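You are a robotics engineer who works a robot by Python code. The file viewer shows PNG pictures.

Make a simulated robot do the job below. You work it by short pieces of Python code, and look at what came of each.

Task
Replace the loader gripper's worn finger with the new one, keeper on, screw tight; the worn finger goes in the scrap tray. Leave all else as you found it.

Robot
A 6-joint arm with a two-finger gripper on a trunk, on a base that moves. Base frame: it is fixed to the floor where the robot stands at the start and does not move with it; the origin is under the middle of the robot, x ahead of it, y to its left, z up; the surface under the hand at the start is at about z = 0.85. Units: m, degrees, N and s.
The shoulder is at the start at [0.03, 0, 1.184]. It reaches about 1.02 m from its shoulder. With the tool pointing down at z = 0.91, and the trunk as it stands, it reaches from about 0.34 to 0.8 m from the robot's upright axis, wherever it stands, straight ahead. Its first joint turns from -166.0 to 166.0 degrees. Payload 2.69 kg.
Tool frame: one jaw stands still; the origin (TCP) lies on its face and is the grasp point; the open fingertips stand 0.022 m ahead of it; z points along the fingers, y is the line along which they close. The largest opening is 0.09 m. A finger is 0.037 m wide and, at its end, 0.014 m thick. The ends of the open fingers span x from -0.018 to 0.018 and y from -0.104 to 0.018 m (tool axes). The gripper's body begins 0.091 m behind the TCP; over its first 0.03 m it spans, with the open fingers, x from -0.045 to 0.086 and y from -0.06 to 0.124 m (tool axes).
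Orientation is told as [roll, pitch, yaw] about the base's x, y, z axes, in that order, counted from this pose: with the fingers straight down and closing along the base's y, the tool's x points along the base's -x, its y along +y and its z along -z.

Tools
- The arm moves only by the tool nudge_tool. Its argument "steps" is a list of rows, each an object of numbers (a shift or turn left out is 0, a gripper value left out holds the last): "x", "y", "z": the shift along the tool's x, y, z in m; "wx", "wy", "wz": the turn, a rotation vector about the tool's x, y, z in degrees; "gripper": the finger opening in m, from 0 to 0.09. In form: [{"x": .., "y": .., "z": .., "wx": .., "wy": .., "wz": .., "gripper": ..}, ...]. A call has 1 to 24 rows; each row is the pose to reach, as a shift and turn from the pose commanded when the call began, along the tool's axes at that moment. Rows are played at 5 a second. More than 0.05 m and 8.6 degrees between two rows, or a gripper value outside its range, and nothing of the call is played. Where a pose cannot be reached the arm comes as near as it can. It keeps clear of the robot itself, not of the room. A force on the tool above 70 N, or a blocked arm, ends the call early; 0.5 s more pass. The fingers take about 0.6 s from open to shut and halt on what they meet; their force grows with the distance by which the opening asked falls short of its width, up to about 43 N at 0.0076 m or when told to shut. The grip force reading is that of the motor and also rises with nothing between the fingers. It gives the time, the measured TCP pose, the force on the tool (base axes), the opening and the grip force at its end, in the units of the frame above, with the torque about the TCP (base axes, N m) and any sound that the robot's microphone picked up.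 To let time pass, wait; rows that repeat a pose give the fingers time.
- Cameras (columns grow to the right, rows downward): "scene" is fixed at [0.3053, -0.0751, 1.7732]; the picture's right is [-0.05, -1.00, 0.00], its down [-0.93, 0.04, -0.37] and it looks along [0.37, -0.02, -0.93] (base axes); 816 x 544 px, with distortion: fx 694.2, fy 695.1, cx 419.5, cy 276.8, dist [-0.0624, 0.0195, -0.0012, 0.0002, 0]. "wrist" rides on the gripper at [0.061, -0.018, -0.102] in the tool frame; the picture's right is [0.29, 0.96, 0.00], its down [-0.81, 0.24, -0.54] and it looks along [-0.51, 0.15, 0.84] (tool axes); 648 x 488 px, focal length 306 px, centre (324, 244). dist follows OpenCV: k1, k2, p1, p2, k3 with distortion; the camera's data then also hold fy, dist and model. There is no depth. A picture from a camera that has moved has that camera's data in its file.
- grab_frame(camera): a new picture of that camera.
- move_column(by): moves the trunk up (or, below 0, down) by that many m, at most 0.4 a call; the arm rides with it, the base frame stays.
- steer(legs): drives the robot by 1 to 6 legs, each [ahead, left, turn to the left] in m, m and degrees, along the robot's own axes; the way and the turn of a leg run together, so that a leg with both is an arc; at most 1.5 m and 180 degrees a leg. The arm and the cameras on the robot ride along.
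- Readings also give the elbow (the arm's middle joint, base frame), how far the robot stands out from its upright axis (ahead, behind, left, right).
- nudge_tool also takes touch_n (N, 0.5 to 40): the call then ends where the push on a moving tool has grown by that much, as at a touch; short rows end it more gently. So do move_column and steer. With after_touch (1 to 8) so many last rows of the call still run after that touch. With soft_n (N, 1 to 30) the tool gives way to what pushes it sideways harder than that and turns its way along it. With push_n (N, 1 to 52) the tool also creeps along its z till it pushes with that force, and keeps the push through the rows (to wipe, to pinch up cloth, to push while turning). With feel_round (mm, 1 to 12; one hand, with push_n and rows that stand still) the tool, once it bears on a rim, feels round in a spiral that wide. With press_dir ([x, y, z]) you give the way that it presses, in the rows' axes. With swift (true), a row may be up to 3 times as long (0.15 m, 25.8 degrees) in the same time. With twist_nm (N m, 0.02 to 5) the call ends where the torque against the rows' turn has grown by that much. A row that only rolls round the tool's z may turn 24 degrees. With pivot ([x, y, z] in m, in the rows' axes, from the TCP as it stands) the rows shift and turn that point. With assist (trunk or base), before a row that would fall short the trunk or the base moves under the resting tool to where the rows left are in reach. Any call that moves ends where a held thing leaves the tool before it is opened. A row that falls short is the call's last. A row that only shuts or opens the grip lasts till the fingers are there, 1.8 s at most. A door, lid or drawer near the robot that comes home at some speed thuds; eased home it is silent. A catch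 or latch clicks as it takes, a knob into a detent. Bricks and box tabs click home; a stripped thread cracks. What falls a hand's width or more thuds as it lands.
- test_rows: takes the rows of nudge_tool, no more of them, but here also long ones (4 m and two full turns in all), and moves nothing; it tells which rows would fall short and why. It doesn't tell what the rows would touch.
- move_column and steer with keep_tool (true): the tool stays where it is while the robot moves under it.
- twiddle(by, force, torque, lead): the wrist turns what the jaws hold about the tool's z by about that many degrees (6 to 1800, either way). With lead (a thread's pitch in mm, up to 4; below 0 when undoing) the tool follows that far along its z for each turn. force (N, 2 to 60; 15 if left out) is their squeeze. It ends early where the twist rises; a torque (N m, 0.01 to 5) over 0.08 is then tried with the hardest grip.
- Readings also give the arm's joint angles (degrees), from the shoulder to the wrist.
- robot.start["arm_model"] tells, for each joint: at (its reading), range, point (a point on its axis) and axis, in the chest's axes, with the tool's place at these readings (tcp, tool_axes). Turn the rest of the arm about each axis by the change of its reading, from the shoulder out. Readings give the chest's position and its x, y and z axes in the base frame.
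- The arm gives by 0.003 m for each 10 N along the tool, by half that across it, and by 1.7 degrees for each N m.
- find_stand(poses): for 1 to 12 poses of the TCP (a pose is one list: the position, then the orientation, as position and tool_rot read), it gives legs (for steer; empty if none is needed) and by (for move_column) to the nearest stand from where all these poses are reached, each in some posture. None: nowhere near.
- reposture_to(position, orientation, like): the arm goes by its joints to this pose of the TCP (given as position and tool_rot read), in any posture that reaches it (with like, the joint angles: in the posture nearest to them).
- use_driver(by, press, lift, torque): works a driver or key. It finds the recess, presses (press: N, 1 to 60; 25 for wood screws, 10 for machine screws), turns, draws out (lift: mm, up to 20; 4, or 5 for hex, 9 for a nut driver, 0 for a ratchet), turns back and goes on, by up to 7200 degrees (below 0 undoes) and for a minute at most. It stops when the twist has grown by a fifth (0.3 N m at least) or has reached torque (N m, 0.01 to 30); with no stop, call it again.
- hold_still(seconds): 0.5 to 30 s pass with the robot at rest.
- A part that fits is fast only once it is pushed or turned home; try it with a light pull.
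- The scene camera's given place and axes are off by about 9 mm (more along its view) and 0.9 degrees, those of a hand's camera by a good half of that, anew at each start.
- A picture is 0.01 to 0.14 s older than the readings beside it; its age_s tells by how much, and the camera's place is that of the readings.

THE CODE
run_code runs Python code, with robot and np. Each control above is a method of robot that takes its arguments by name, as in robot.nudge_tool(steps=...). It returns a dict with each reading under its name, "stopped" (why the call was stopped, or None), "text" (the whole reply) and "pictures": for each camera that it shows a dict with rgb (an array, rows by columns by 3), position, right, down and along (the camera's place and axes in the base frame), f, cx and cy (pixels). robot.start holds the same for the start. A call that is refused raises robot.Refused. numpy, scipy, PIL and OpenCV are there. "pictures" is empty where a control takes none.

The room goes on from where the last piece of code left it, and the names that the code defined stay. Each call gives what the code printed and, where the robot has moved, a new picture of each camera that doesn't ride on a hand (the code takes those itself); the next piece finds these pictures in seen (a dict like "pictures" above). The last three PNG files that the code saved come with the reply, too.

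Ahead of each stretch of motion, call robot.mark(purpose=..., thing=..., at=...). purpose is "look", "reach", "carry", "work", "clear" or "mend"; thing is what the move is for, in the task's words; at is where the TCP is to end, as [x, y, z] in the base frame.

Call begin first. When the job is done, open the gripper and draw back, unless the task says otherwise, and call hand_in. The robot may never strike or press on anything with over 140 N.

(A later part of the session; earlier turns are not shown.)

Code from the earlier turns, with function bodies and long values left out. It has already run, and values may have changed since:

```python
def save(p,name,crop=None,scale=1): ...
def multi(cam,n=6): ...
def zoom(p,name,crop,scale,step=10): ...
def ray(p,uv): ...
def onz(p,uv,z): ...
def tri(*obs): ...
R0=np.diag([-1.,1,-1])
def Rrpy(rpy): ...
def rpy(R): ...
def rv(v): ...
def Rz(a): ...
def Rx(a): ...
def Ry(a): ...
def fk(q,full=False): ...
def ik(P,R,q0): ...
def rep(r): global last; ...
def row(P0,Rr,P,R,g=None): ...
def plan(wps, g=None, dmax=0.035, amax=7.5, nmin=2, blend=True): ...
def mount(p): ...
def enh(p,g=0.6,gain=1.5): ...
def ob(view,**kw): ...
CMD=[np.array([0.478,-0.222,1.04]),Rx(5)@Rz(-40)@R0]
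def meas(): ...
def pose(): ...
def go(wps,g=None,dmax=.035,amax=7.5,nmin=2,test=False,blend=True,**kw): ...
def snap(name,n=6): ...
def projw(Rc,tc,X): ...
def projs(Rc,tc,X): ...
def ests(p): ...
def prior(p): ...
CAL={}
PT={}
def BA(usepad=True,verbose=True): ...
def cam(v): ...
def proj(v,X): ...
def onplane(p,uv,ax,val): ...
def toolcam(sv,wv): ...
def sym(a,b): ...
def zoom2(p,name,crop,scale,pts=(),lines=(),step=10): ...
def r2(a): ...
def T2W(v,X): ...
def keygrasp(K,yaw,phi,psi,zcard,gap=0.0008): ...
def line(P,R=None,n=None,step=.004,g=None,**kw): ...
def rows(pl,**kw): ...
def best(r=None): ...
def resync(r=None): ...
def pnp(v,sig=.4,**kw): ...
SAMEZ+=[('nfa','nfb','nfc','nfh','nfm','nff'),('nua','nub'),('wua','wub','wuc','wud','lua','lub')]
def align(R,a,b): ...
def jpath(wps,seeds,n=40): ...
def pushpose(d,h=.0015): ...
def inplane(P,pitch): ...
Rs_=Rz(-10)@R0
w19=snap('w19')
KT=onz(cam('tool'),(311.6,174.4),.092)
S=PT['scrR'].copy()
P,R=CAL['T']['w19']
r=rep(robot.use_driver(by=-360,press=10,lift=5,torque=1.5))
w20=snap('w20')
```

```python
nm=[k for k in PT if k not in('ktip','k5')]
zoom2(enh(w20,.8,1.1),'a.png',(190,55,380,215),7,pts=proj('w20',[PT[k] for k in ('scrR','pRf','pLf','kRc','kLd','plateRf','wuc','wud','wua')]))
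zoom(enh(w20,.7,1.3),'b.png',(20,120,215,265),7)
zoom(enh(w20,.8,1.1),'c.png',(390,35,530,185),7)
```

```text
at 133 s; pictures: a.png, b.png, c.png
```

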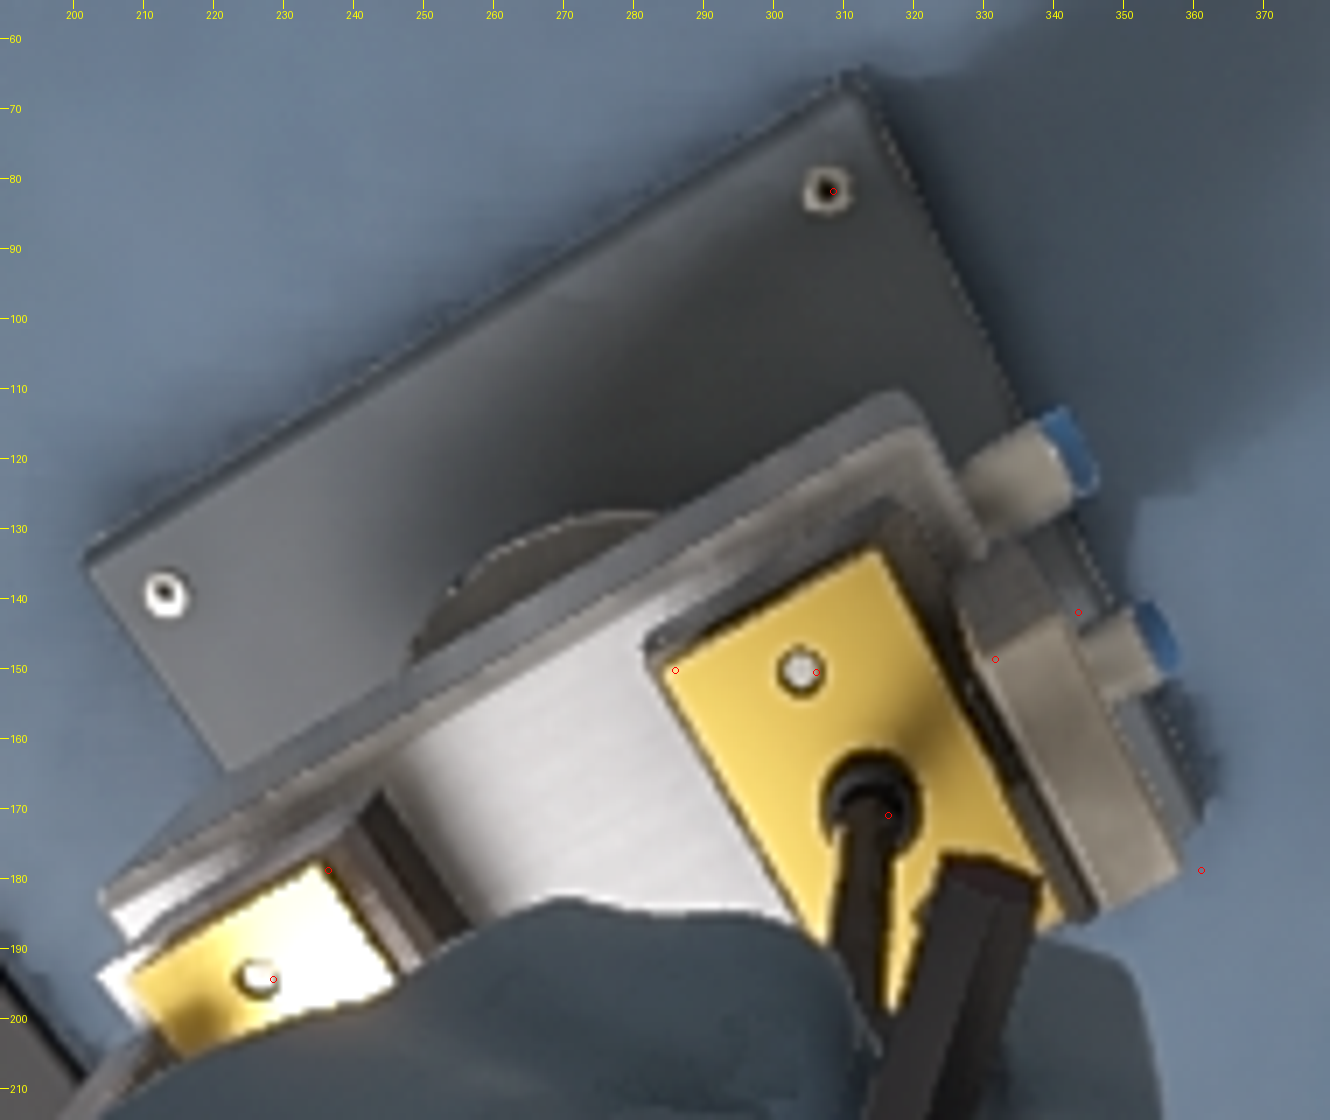

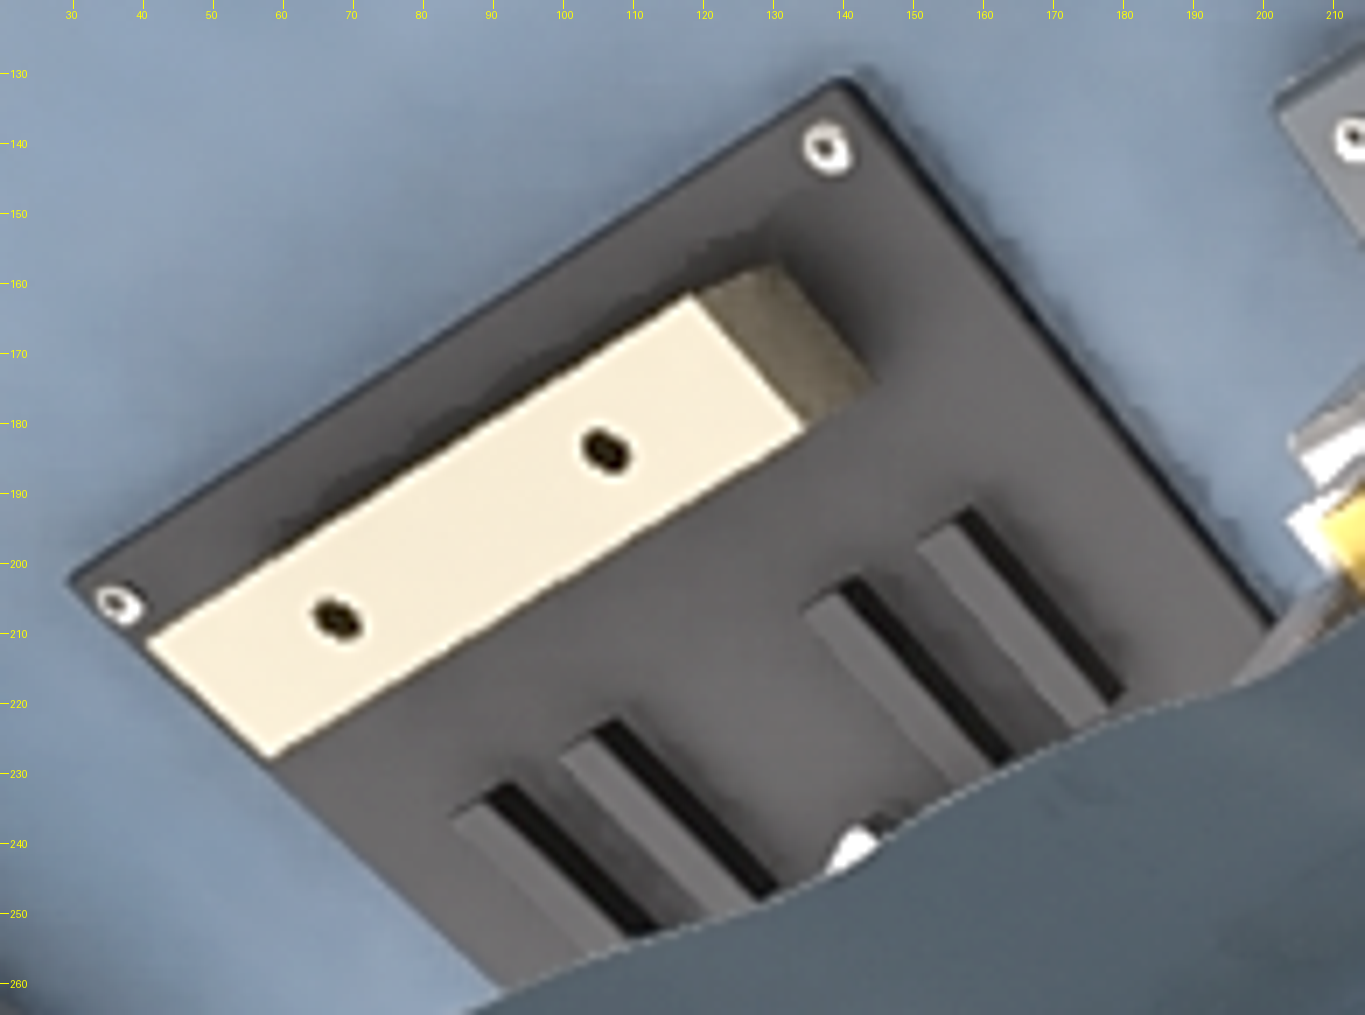

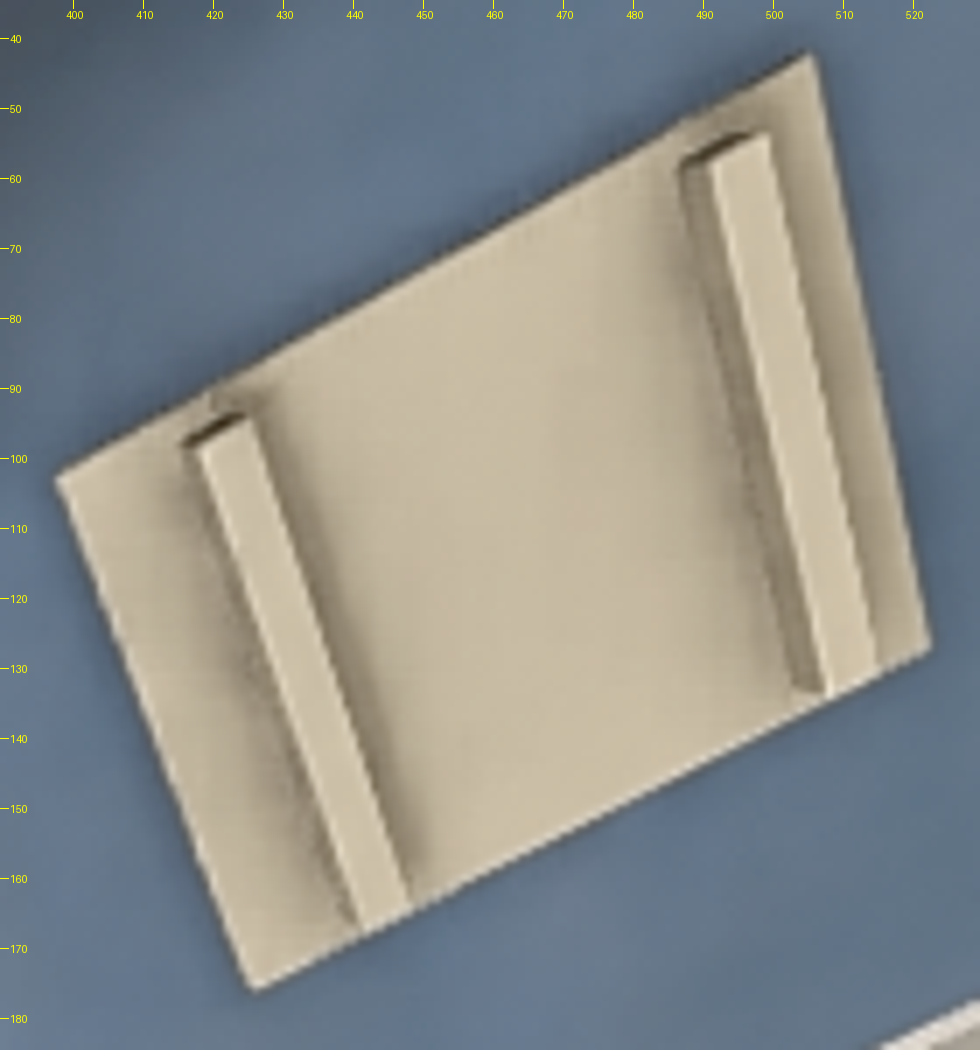

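```python
ob('w20',plateRf=(307.7,81.6),plateLf=(213.1,139.1),pRf=(303.9,150.4),pLf=(226.3,194.1),kRc=(283.6,150.4),kRd=(314.6,132.5),kLd=(235.2,177.8),kLc=(207.5,194),wuc=(341,142),wud=(329.6,148.7),wua=(358.3,178.8),
 matRf=(137.2,140.6),matLf=(36.2,205.8),hR=(105.9,184),hL=(67.6,208.1),b1=(58,228.2),b2=(40.3,211.2),b3=(118.3,161.3),b4=(134.7,180.6),
 c3=(397.3,102.8),c4=(505.5,41.7),c1=(522.7,127.2),c2=(425.5,176.4),r1c=(417.8,98.9),r1d=(424.9,94.8),r2c=(491,58.2),r2d=(499,53.6),r1a=(441.6,168),r1b=(448.6,164.3),r2a=(507.7,134.3),r2b=(515.3,130.5))
SAMEZ[4]=SAMEZ[4]+('kRd',)
BA()
for k in ('c2','scrR','scrL','pRn','pRf','kRa','kRb','kRc','kRd','wua','wub','hR','hL','nfh','nfm','nff','nua','nub'): print(k,PT[k],(CAL['sd'][k]*1e3).round(1))
KT=onz(cam('tool'),(313.6,172.6),.0918); S=PT['scrR'].copy()
P,R=CAL['T']['w20']; print('KT',KT,'tip-S',P+R@KT-S)
zoom(enh(w20,.5,2.5),'c.png',(295,150,345,265),11,step=5)
```

```text
w0 rms 0.27 [('kLd', array([-1.5, -0.3]))]
w1 rms 0.23 []
w10 rms 0.12 []
w11 rms 0.36 []
w19 rms 0.17 []
w2 rms 0.24 []
w20 rms 0.21 []
w3 rms 0.24 []
w4 rms 0.17 []
w5 rms 0.19 []
w6 rms 0.21 []
w7 rms 0.16 []
w8 rms 0.24 []
s rms 0.17 []
pad 0.014601348196969446 -0.04380165345286575 [-0.8  0.2  1.2 -2.2 -0.6  1.3 -1.9 -1.4]
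mount [-0.18  0.21  0.02 -0.63  1.96  8.91] [0.07 0.1  0.12 0.35 0.26 0.93] scene [ -0.88   0.45   0.53   3.76 -15.49  -3.56] cost 92.67364164781195
w0 [array([0.9, 0.8, 0.2]), array([-0.8,  0.4,  0.5]), array([0.9, 0.8, 0.2])] [-0.    0.01 -0.08]
w1 [array([-0.1,  0. ,  0. ]), array([-0.2,  0.9,  0.1]), array([-0.2,  0.3,  1.2])] [-0.03 -0.04 -0.07]
w10 [array([ 0.5,  0.6, -0.7]), array([-0.8,  0.4, -0.5]), array([ 0.2,  0.3, -0.1])] [0.02 0.   0.06]
w11 [array([ 0.4,  1.2, -0.9]), array([-1.3,  0.1, -1. ]), array([ 0.8, -0.7,  0.4])] [-0.18  0.09 -0.31]
w19 [array([ 0.5,  0.6, -0.3]), array([-0.1,  0.2, -0.2]), array([-0.5, -0.8, -1. ])] [-0.02  0.02 -0.08]
w2 [array([0.2, 0.2, 1.3]), array([-0.4,  0.1, -1. ]), array([-0.3,  1.2,  1.3])] [ 0.12  0.04 -0.21]
w20 [array([ 0.3, -0.9,  0.7]), array([-1.1, -0.8, -0.1]), array([-0.4, -0.9,  0.3])] [0.01 0.02 0.01]
w3 [array([0.3, 0.5, 0. ]), array([-0.2, -0.7, -0.6]), array([-0.4,  1.3,  1.8])] [-0.03 -0.19 -0.06]
w4 [array([ 0.2, -0.1,  0.7]), array([-0.9, -0.6,  0. ]), array([-0.3, -0.4,  0.4])] [0.01 0.01 0.02]
w5 [array([ 0.7,  0.8, -0.7]), array([-0.9, -1.8,  0.7]), array([-0.1, -0.5, -0. ])] [ 0.01 -0.03  0.04]
w6 [array([-0.1,  0.6,  0.7]), array([ 0.5, -0.9, -0. ]), array([-0.3,  0.4,  0.9])] [-0.08 -0.49  0.22]
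w7 [array([ 1. ,  0.2, -0.8]), array([-0.5, -0.3,  0.6]), array([ 1. ,  0.2, -0.8])] [ 0.06 -0.01  0.09]
w8 [array([ 0.8, -0.3,  1. ]), array([ 0.9, -0.9,  0.2]), array([ 0.5, -0.5,  1.1])] [-0.25  0.23 -0.09]
c2 [ 0.4536 -0.1985  0.8512] [0.4 0.3 0.9]
scrR [ 0.5462 -0.107   0.9765] [0.5 0.4 1. ]
scrL [ 0.5456 -0.0472  0.9763] [0.6 0.5 1. ]
pRn [ 0.5335 -0.1073  0.971 ] [0.5 0.4 0.9]
pRf [ 0.5596 -0.1068  0.971 ] [0.5 0.4 0.9]
kRa [ 0.5276 -0.1185  0.9711] [0.5 0.4 0.9]
kRb [ 0.5273 -0.0963  0.971 ] [0.5 0.4 0.9]
kRc [ 0.5657 -0.0956  0.9709] [0.5 0.4 0.9]
kRd [ 0.566  -0.1179  0.971 ] [0.5 0.5 0.9]
wua [ 0.5352 -0.1298  0.9979] [0.4 0.4 0.9]
wub [ 0.535  -0.1227  0.9979] [0.5 0.4 0.9]
hR [0.6039 0.0839 0.8764] [0.9 0.9 1.1]
hL [0.6032 0.1339 0.8765] [1.  1.  1.1]
nfh [0.5054 0.1075 0.8619] [0.9 0.9 1.2]
nfm [0.5174 0.1125 0.8619] [1.1 1.  1.2]
nff [0.5294 0.1175 0.8619] [1.1 1.  1.2]
nua [0.5149 0.0867 0.8939] [0.9 0.9 1.3]
nub [0.537  0.0958 0.894 ] [0.9 0.9 1.3]
KT [-0.005  -0.0027  0.0918] tip-S [0.0005 0.0004 0.0055]
at 133 s; pictures: c.png
```

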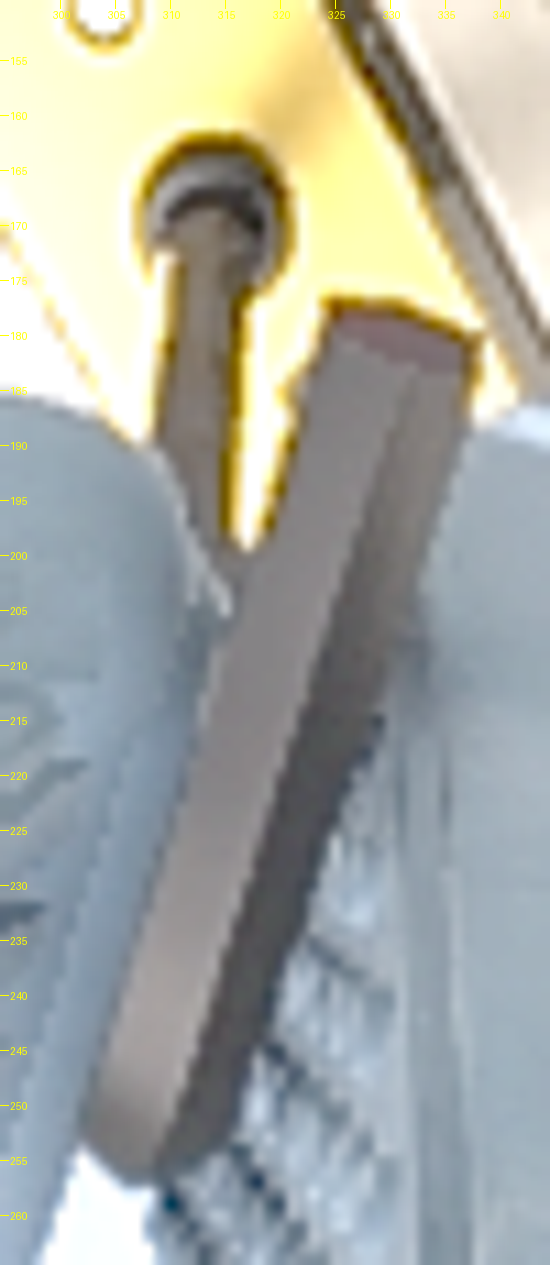

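```python
CMD[:]=[P.copy(),R.copy()]
def krows(pl,**kw):
    # pl: list of (tip position, yaw); rows are given for the key's tip as pivot
    P0,Rr=pose(); T0=P0+Rr@KT
    r=robot.nudge_tool(steps=[row(T0,Rr,T,Rz(y)@R0) for T,y in pl],pivot=KT.tolist(),**kw); rep(r)
    Re=Rz(pl[-1][1])@R0; tgt=np.array(pl[-1][0])-Re@KT; b=best()
    if r['stopped']: CMD[:]=b
    elif 'push_n' in kw: CMD[:]=[np.r_[tgt[:2],b[0][2]-.0003*r['wrist_force'][2]],Re]
    else: CMD[:]=[tgt,Re]
    print('   tip-S mm',((b[0]+b[1]@KT-S)*1e3).round(1),'rpy',rpy(b[1]).round(1))
    return r
robot.mark(purpose='work',thing='screw',at=(S+[0,0,-.003]-Rz(140)@R0@KT).tolist())
ys=[130]+list(np.linspace(130,-170,14)[1:])
try:
    krows([(S+[0,0,.004],y) for y in ys])
except robot.Refused as e: print('refused',e)
w21=snap('w21'); zoom2(enh(w21,.6,1.8),'b.png',(260,120,380,220),10,pts=proj('w21',[PT[k] for k in ('scrR','pRf','kRc','kRd','wuc','wud')]))
```

```text
refused row 2 steps farther than a row can; nothing moved
at 133 s; pictures: scene, b.png
```

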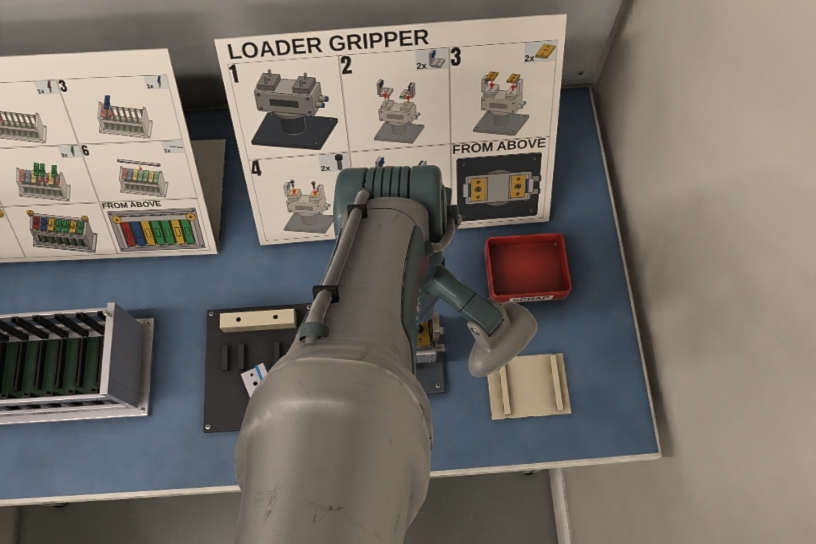

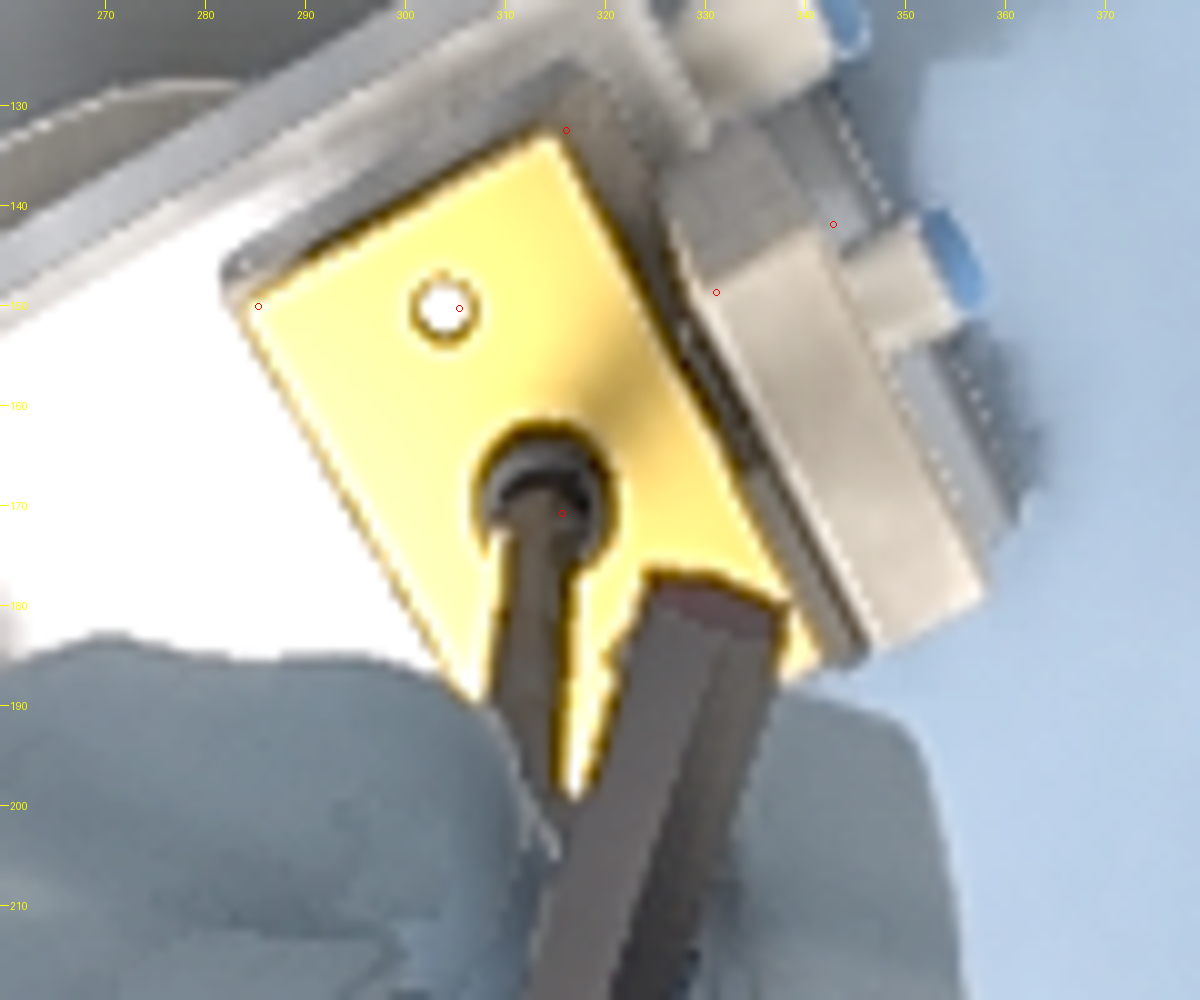

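```python
def unwrap(st):
    prev=np.zeros(3)
    for s_ in st:
        w=np.array([s_['wx'],s_['wy'],s_['wz']]); n=np.linalg.norm(w)
        if n>1e-6:
            w2=w*(1-360/n)
            if np.linalg.norm(w2-prev)<np.linalg.norm(w-prev): w=w2
        w[np.abs(w)<1e-6]=0
        s_['wx'],s_['wy'],s_['wz']=map(float,w); prev=w
        for k in 'xyz':
            if abs(s_[k])<1e-8: s_[k]=0.
    return st
def krows(pl,**kw):
    P0,Rr=pose(); T0=P0+Rr@KT
    r=robot.nudge_tool(steps=unwrap([row(T0,Rr,T,Rz(y)@R0) for T,y in pl]),pivot=KT.tolist(),**kw); rep(r)
    Re=Rz(pl[-1][1])@R0; tgt=np.array(pl[-1][0])-Re@KT; b=best()
    if r['stopped']: CMD[:]=b
    elif 'push_n' in kw: CMD[:]=[np.r_[tgt[:2],b[0][2]-.0003*r['wrist_force'][2]],Re]
    else: CMD[:]=[tgt,Re]
    print('   tip-S mm',((b[0]+b[1]@KT-S)*1e3).round(1),'rpy',rpy(b[1]).round(1))
    return r
ys=np.linspace(136,-170,15)[1:]
krows([(S+[0,0,.005 if i<12 else .003],y) for i,y in enumerate(ys)],swift=True)
w21=snap('w21'); zoom2(enh(w21,.6,1.5),'b.png',(260,120,380,220),10,pts=proj('w21',[PT[k] for k in ('scrR','pRf','kRc','kRd','wuc','wud')]))
```

```text
{'time_s': 136.1, 'stopped': None, 'position': [0.5519, -0.1076, 1.0699], 'tool_rot': [0.1, 0.0, -169.7], 'wrist_force': [-0.1, -0.3, 0.7], 'torque': [0.04, 0.0, -0.01], 'grip_width': 0.0047, 'grip_force': 41.3, 'joint angles': [9.5, 49.0, 0.0, 80.6, -0.2, 50.2, 160.4]}
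   ["joints allow a turn about the tool's z of: [10.0, -330.0]"]
   tip-S mm [0.7 0.8 2.2] rpy [   0.2   -0.  -169.8]
at 136 s; pictures: scene, b.png
```

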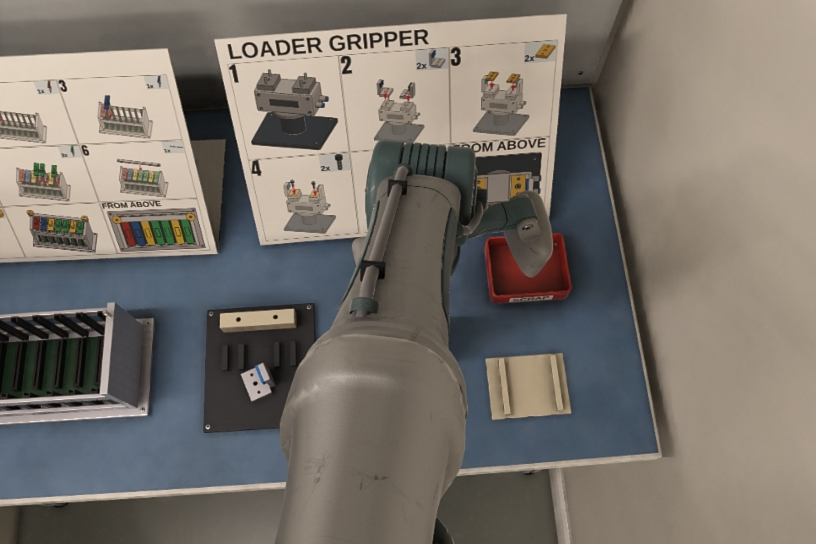

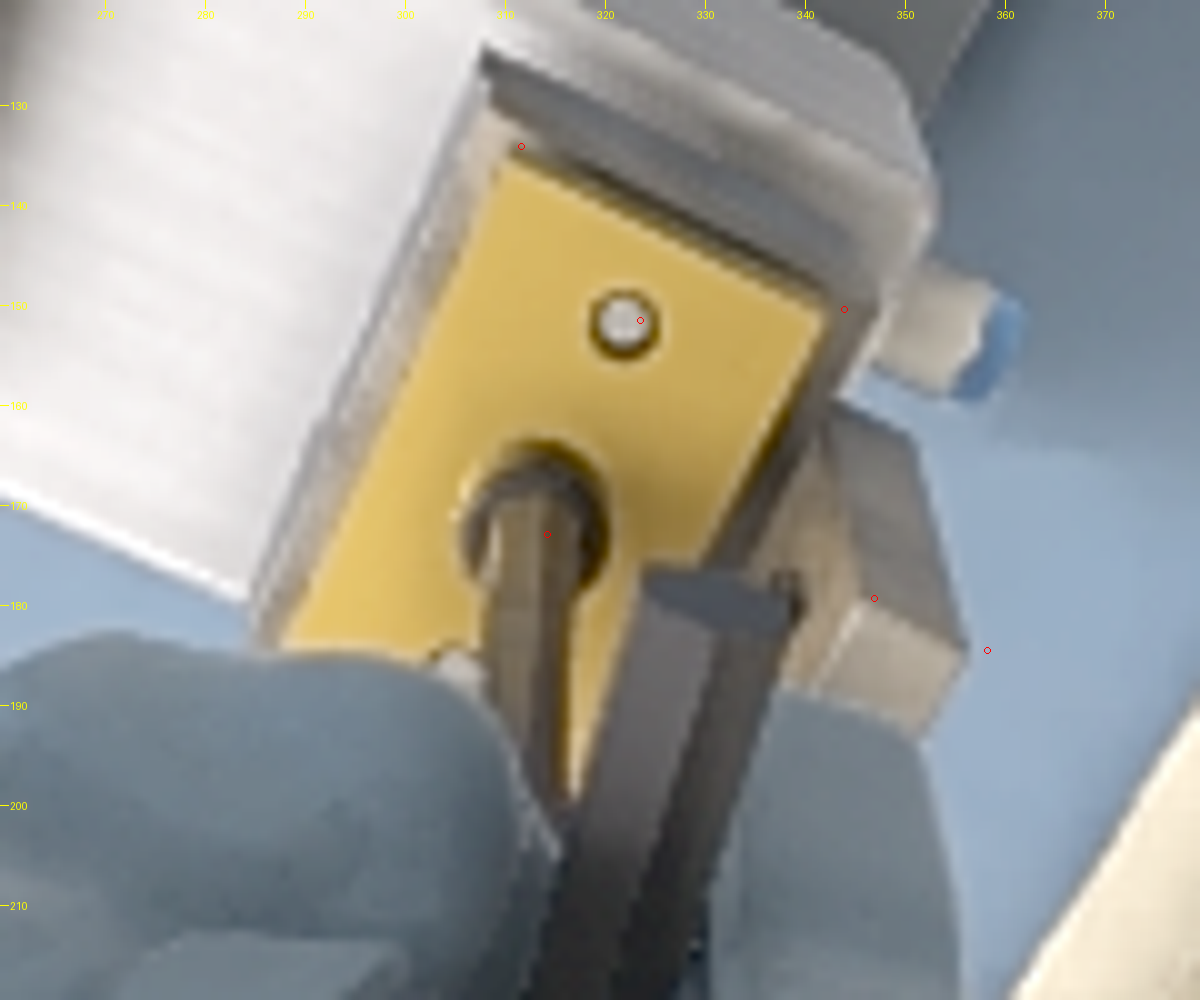

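```python
P,R=pnp('w21',pRf=(321.9,151.9),kRc=(310.2,135),kRd=(342.4,151),wuc=(356.2,185),wud=(345.3,179.8))
print('tip-S',(P+R@KT-S)*1e3)
CMD[0]=P+R@KT-CMD[1]@KT
T=S+[0,0,.0005]
r=krows([(T,-170)]+[(T,y) for y in np.linspace(-170,-105,14)],push_n=5,twist_nm=.35)
w22=snap('w22',3); zoom2(enh(w22,.6,1.5),'b.png',(260,120,380,220),10,pts=proj('w22',[PT[k] for k in ('scrR','pRf','pRn','kRc','kRb')]))
```

```text
pnp w21 [-0.01 -0.03  0.    0.76 -0.66  0.26] res px [ 0.1  0.2 -0.1 -0.3 -0.1 -0.   0.3  0.  -0.1  0.1] P [ 0.5531 -0.1084  1.0707]
tip-S [1.5316 0.0864 2.4318]
{'time_s': 139.5, 'stopped': None, 'position': [0.5479, -0.103, 1.0669], 'tool_rot': [0.2, -0.1, -104.8], 'wrist_force': [-0.4, 0.1, 5.9], 'torque': [-0.06, -0.02, 0.0], 'grip_width': 0.0054, 'grip_force': 41.8, 'joint angles': [9.1, 48.9, 0.0, 81.4, -0.1, 49.4, 95.8]}
   ["joints allow a turn about the tool's z of: [70.0, -260.0]"]
   tip-S mm [-0.6  0.1 -1.4] rpy [   0.2   -0.1 -104.8]
at 139 s; pictures: scene, b.png
```

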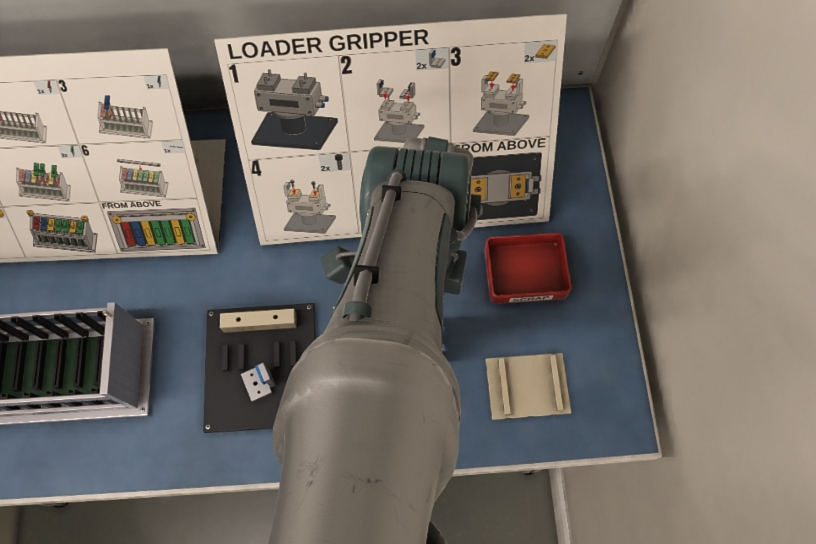

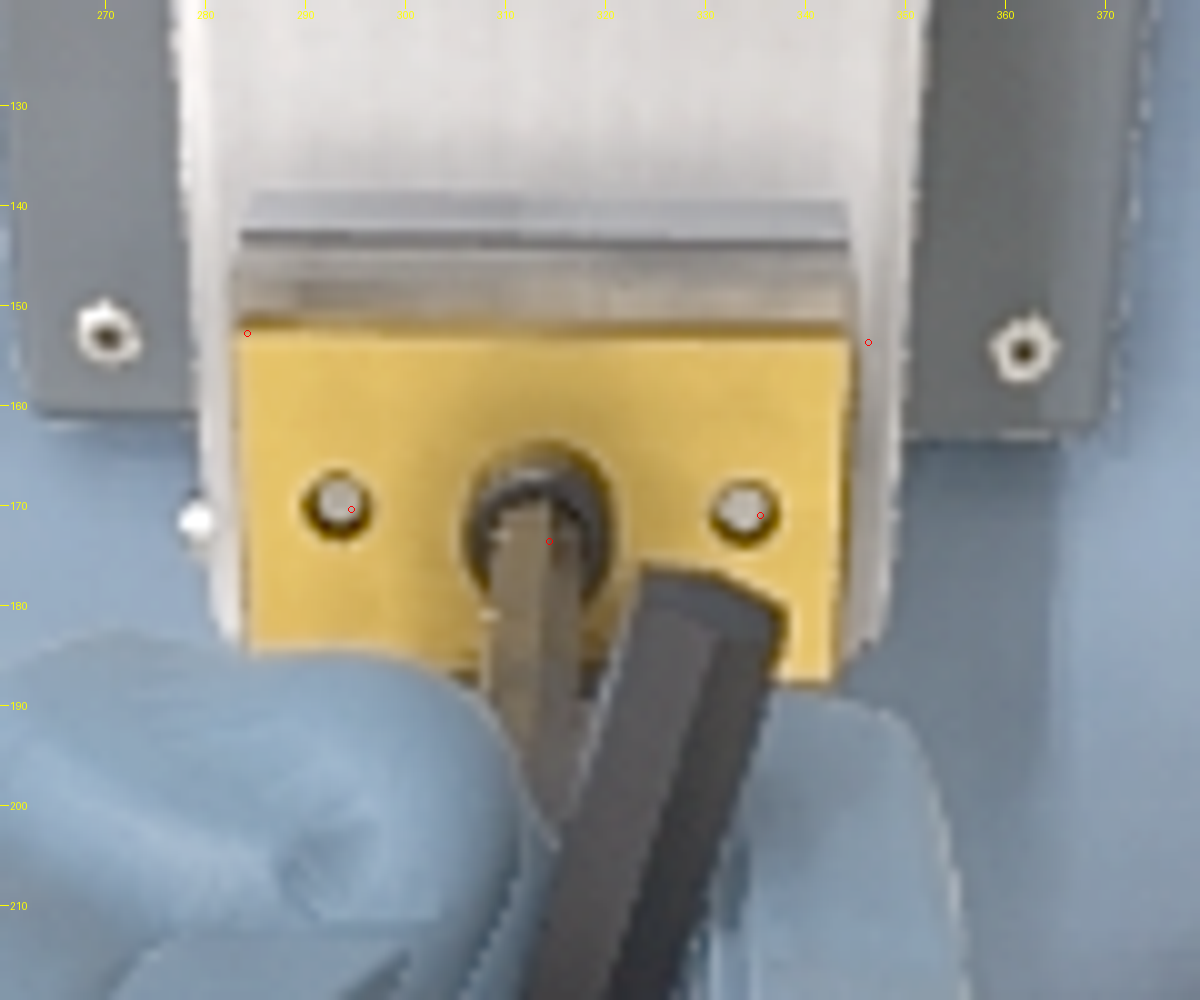

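```python
w22=snap('w22',10)
P,R=pnp('w22',pRn=(293.2,169.9),pRf=(333.9,170.7),kRb=(283,152.5),kRc=(344.8,153.3),plateR=(270.2,153),plateRf=(361.9,154.5))
print('tip-S',(P+R@KT-S)*1e3)
def circ(C,r,n=24): return [np.array(C)+[r*np.cos(a),r*np.sin(a),0] for a in np.linspace(0,2*np.pi,n+1)]
zoom2(enh(w22,.5,2),'b.png',(298,158,328,188),30,lines=[proj('w22',circ([S[0],S[1],.977],.005))],pts=proj('tool',[KT,KT-[0,0,.003]]),step=5)
save(w22,'a.png',scale=2)
```

```text
pnp w22 [ 0.04 -0.04  0.03  0.85 -0.18  0.31] res px [ 0.1  0.2  0.2 -0.  -0.2  0.   0.   0.1  0.  -0.   0.1 -0.2] P [ 0.5501 -0.1026  1.0672]
tip-S [ 0.3547  0.0257 -1.1021]
at 139 s; pictures: b.png, a.png
```

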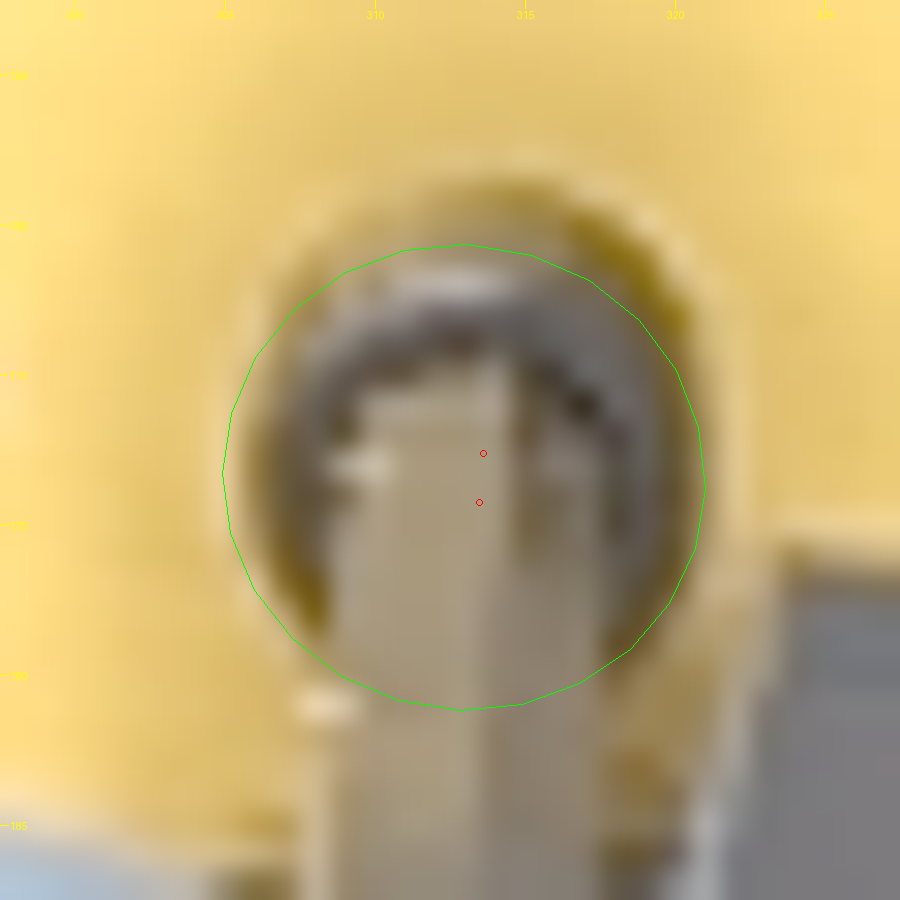

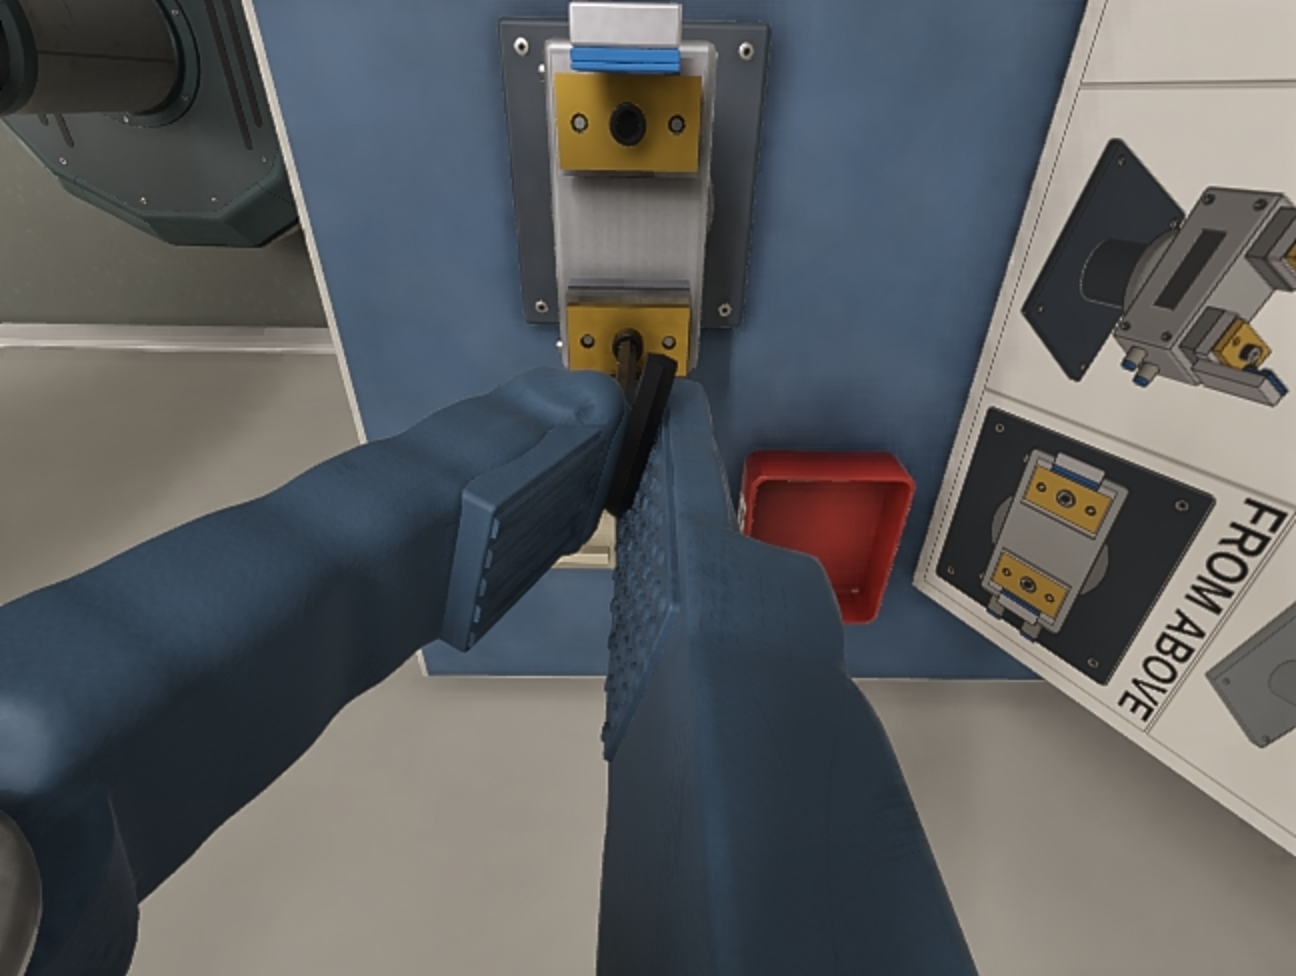

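```python
def tipnow(): P0,Rr=pose(); return P0+Rr@KT
T=tipnow(); print(T-S)
try:
    r=krows([(T,y) for y in np.linspace(-105,140,13)[1:]],push_n=5,twist_nm=.35)
except robot.Refused as e:
    print('refused',e)
    r=krows([(T+[0,0,(y+105)/360e3],y) for y in np.linspace(-105,140,13)[1:]],swift=True,twist_nm=.35)
w23=snap('w23',6); zoom2(enh(w23,.6,1.5),'b.png',(260,120,380,220),10,pts=proj('w23',[PT[k] for k in ('scrR','pRf','pRn','kRc','kRd')]))
```

```text
[ 0.      0.     -0.0032]
refused row 1 steps farther than a row can; nothing moved
{'time_s': 142.2, 'stopped': None, 'position': [0.5476, -0.1121, 1.0684], 'tool_rot': [0.0, 0.1, 140.0], 'wrist_force': [1.2, -1.0, 5.8], 'torque': [-0.05, -0.11, -0.01], 'grip_width': 0.0054, 'grip_force': 41.4, 'joint angles': [9.9, 48.8, 0.0, 81.4, -0.1, 49.5, -149.8]}
   ["joints allow a turn about the tool's z of: [320.0, -20.0]"]
   tip-S mm [0.6 0.4 0.2] rpy [  0.1   0.1 140. ]
at 142 s; pictures: scene, b.png
```

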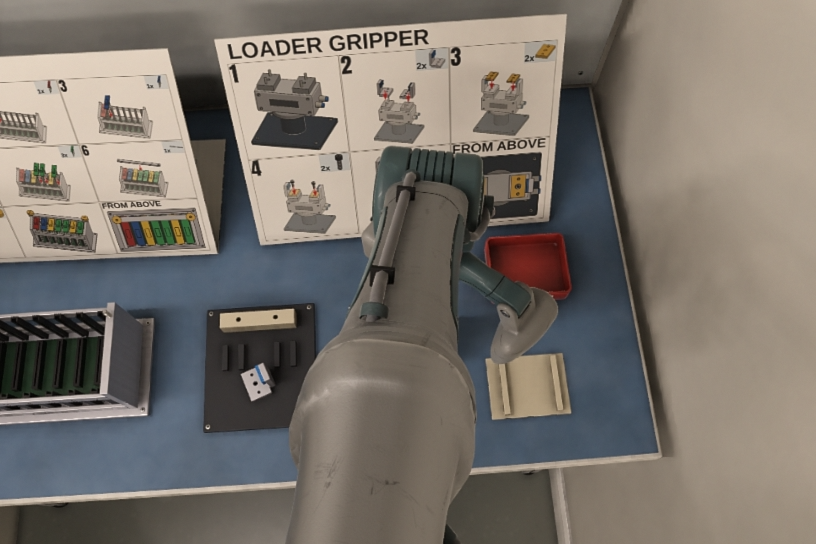

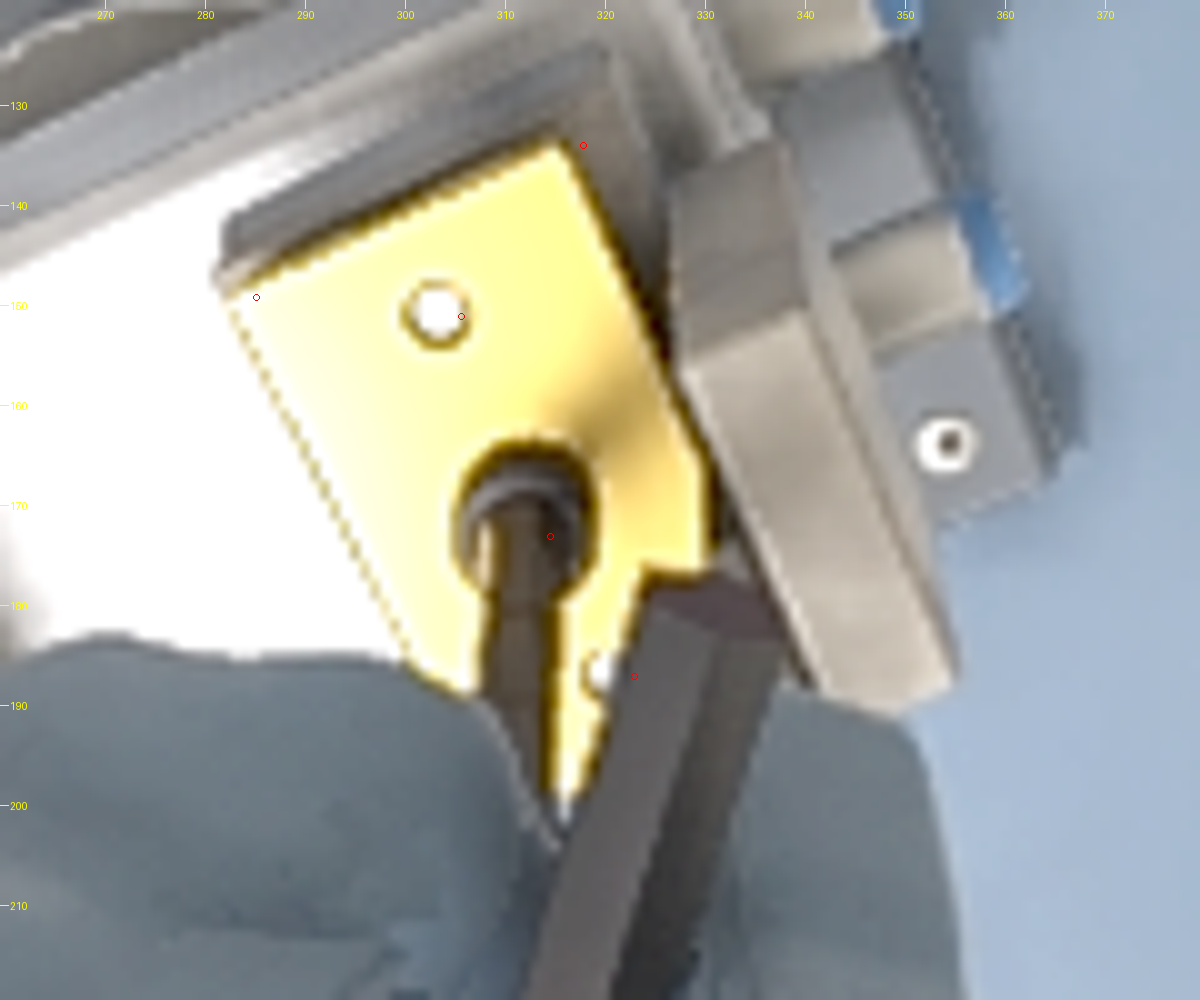

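```python
P,R=pnp('w23',pRf=(303.2,150.9),kRc=(281.7,149),kRd=(315.2,133.5),wuc=(339.6,150.3),wud=(327.5,156.3),plateR=(354.4,163.7))
print('tip-S',(P+R@KT-S)*1e3,'cmd',(tipnow()-S)*1e3, 'KT now',onz(cam('tool'),(312.2,172.6),.0918))
def wind(T,y0,y1,lift=.007,dz=0):
    ys=np.linspace(y0,y1,14)[1:]
    return krows([(T+[0,0,lift],y0+np.sign(y1-y0)*4)]*2+[(T+[0,0,lift],y) for y in ys]+[(T+[0,0,lift-.002],y1),(T+[0,0,.003+dz],y1),(T+[0,0,.001+dz],y1),(T+[0,0,dz],y1)],swift=True)
def stroke(T,y0,y1,tw=.35,n=13):
    return krows([(T+[0,0,(y-y0)/360e3],y) for y in np.linspace(y0,y1,n+1)[1:]],swift=True,twist_nm=tw)
T=tipnow()+[.0003,0,0]
r=wind(T,140,-166)
w24=snap('w24',4); zoom(enh(w24,.6,1.5),'a.png',(280,130,350,200),10)
if r['wrist_force'][2]<8.5:
    r=stroke(T,-166,140)
    w25=snap('w25',4); zoom(enh(w25,.6,1.5),'b.png',(280,130,350,200),10)
```

```text
pnp w23 [ 0.01  0.08  0.   -0.72 -1.45 -0.53] res px [-0.2  0.2  0.6  0.1 -0.1  0.4  0.2 -0.3 -0.1 -0.4 -0.2  0.1] P [ 0.5481 -0.1131  1.068 ]
tip-S [-0.2226 -1.0802 -0.2783] cmd [ 0.      0.     -2.4986] KT now [-0.0053 -0.0035  0.0918]
{'time_s': 146.4, 'stopped': None, 'position': [0.5516, -0.1091, 1.0691], 'tool_rot': [0.1, 0.1, -166.2], 'wrist_force': [0.7, -0.2, 3.3], 'torque': [-0.07, -0.11, -0.01], 'grip_width': 0.0054, 'grip_force': 41.5, 'joint angles': [9.6, 49.0, 0.0, 80.9, 0.0, 49.7, 156.6]}
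   ["joints allow a turn about the tool's z of: [10.0, -330.0]"]
   tip-S mm [0.6 0.  0.8] rpy [   0.1    0.1 -166.2]
{'time_s': 149.5, 'stopped': None, 'position': [0.5457, -0.1124, 1.07], 'tool_rot': [0.1, 0.2, 140.3], 'wrist_force': [1.6, -0.9, 4.1], 'torque': [-0.06, -0.09, 0.0], 'grip_width': 0.0054, 'grip_force': 41.8, 'joint angles': [9.9, 48.5, 0.0, 81.8, -0.3, 49.2, -150.0]}
   ["joints allow a turn about the tool's z of: [320.0, -20.0]"]
   tip-S mm [-1.5  0.1  1.2] rpy [  0.1   0.2 140.4]
at 149 s; pictures: scene, a.png, b.png
```

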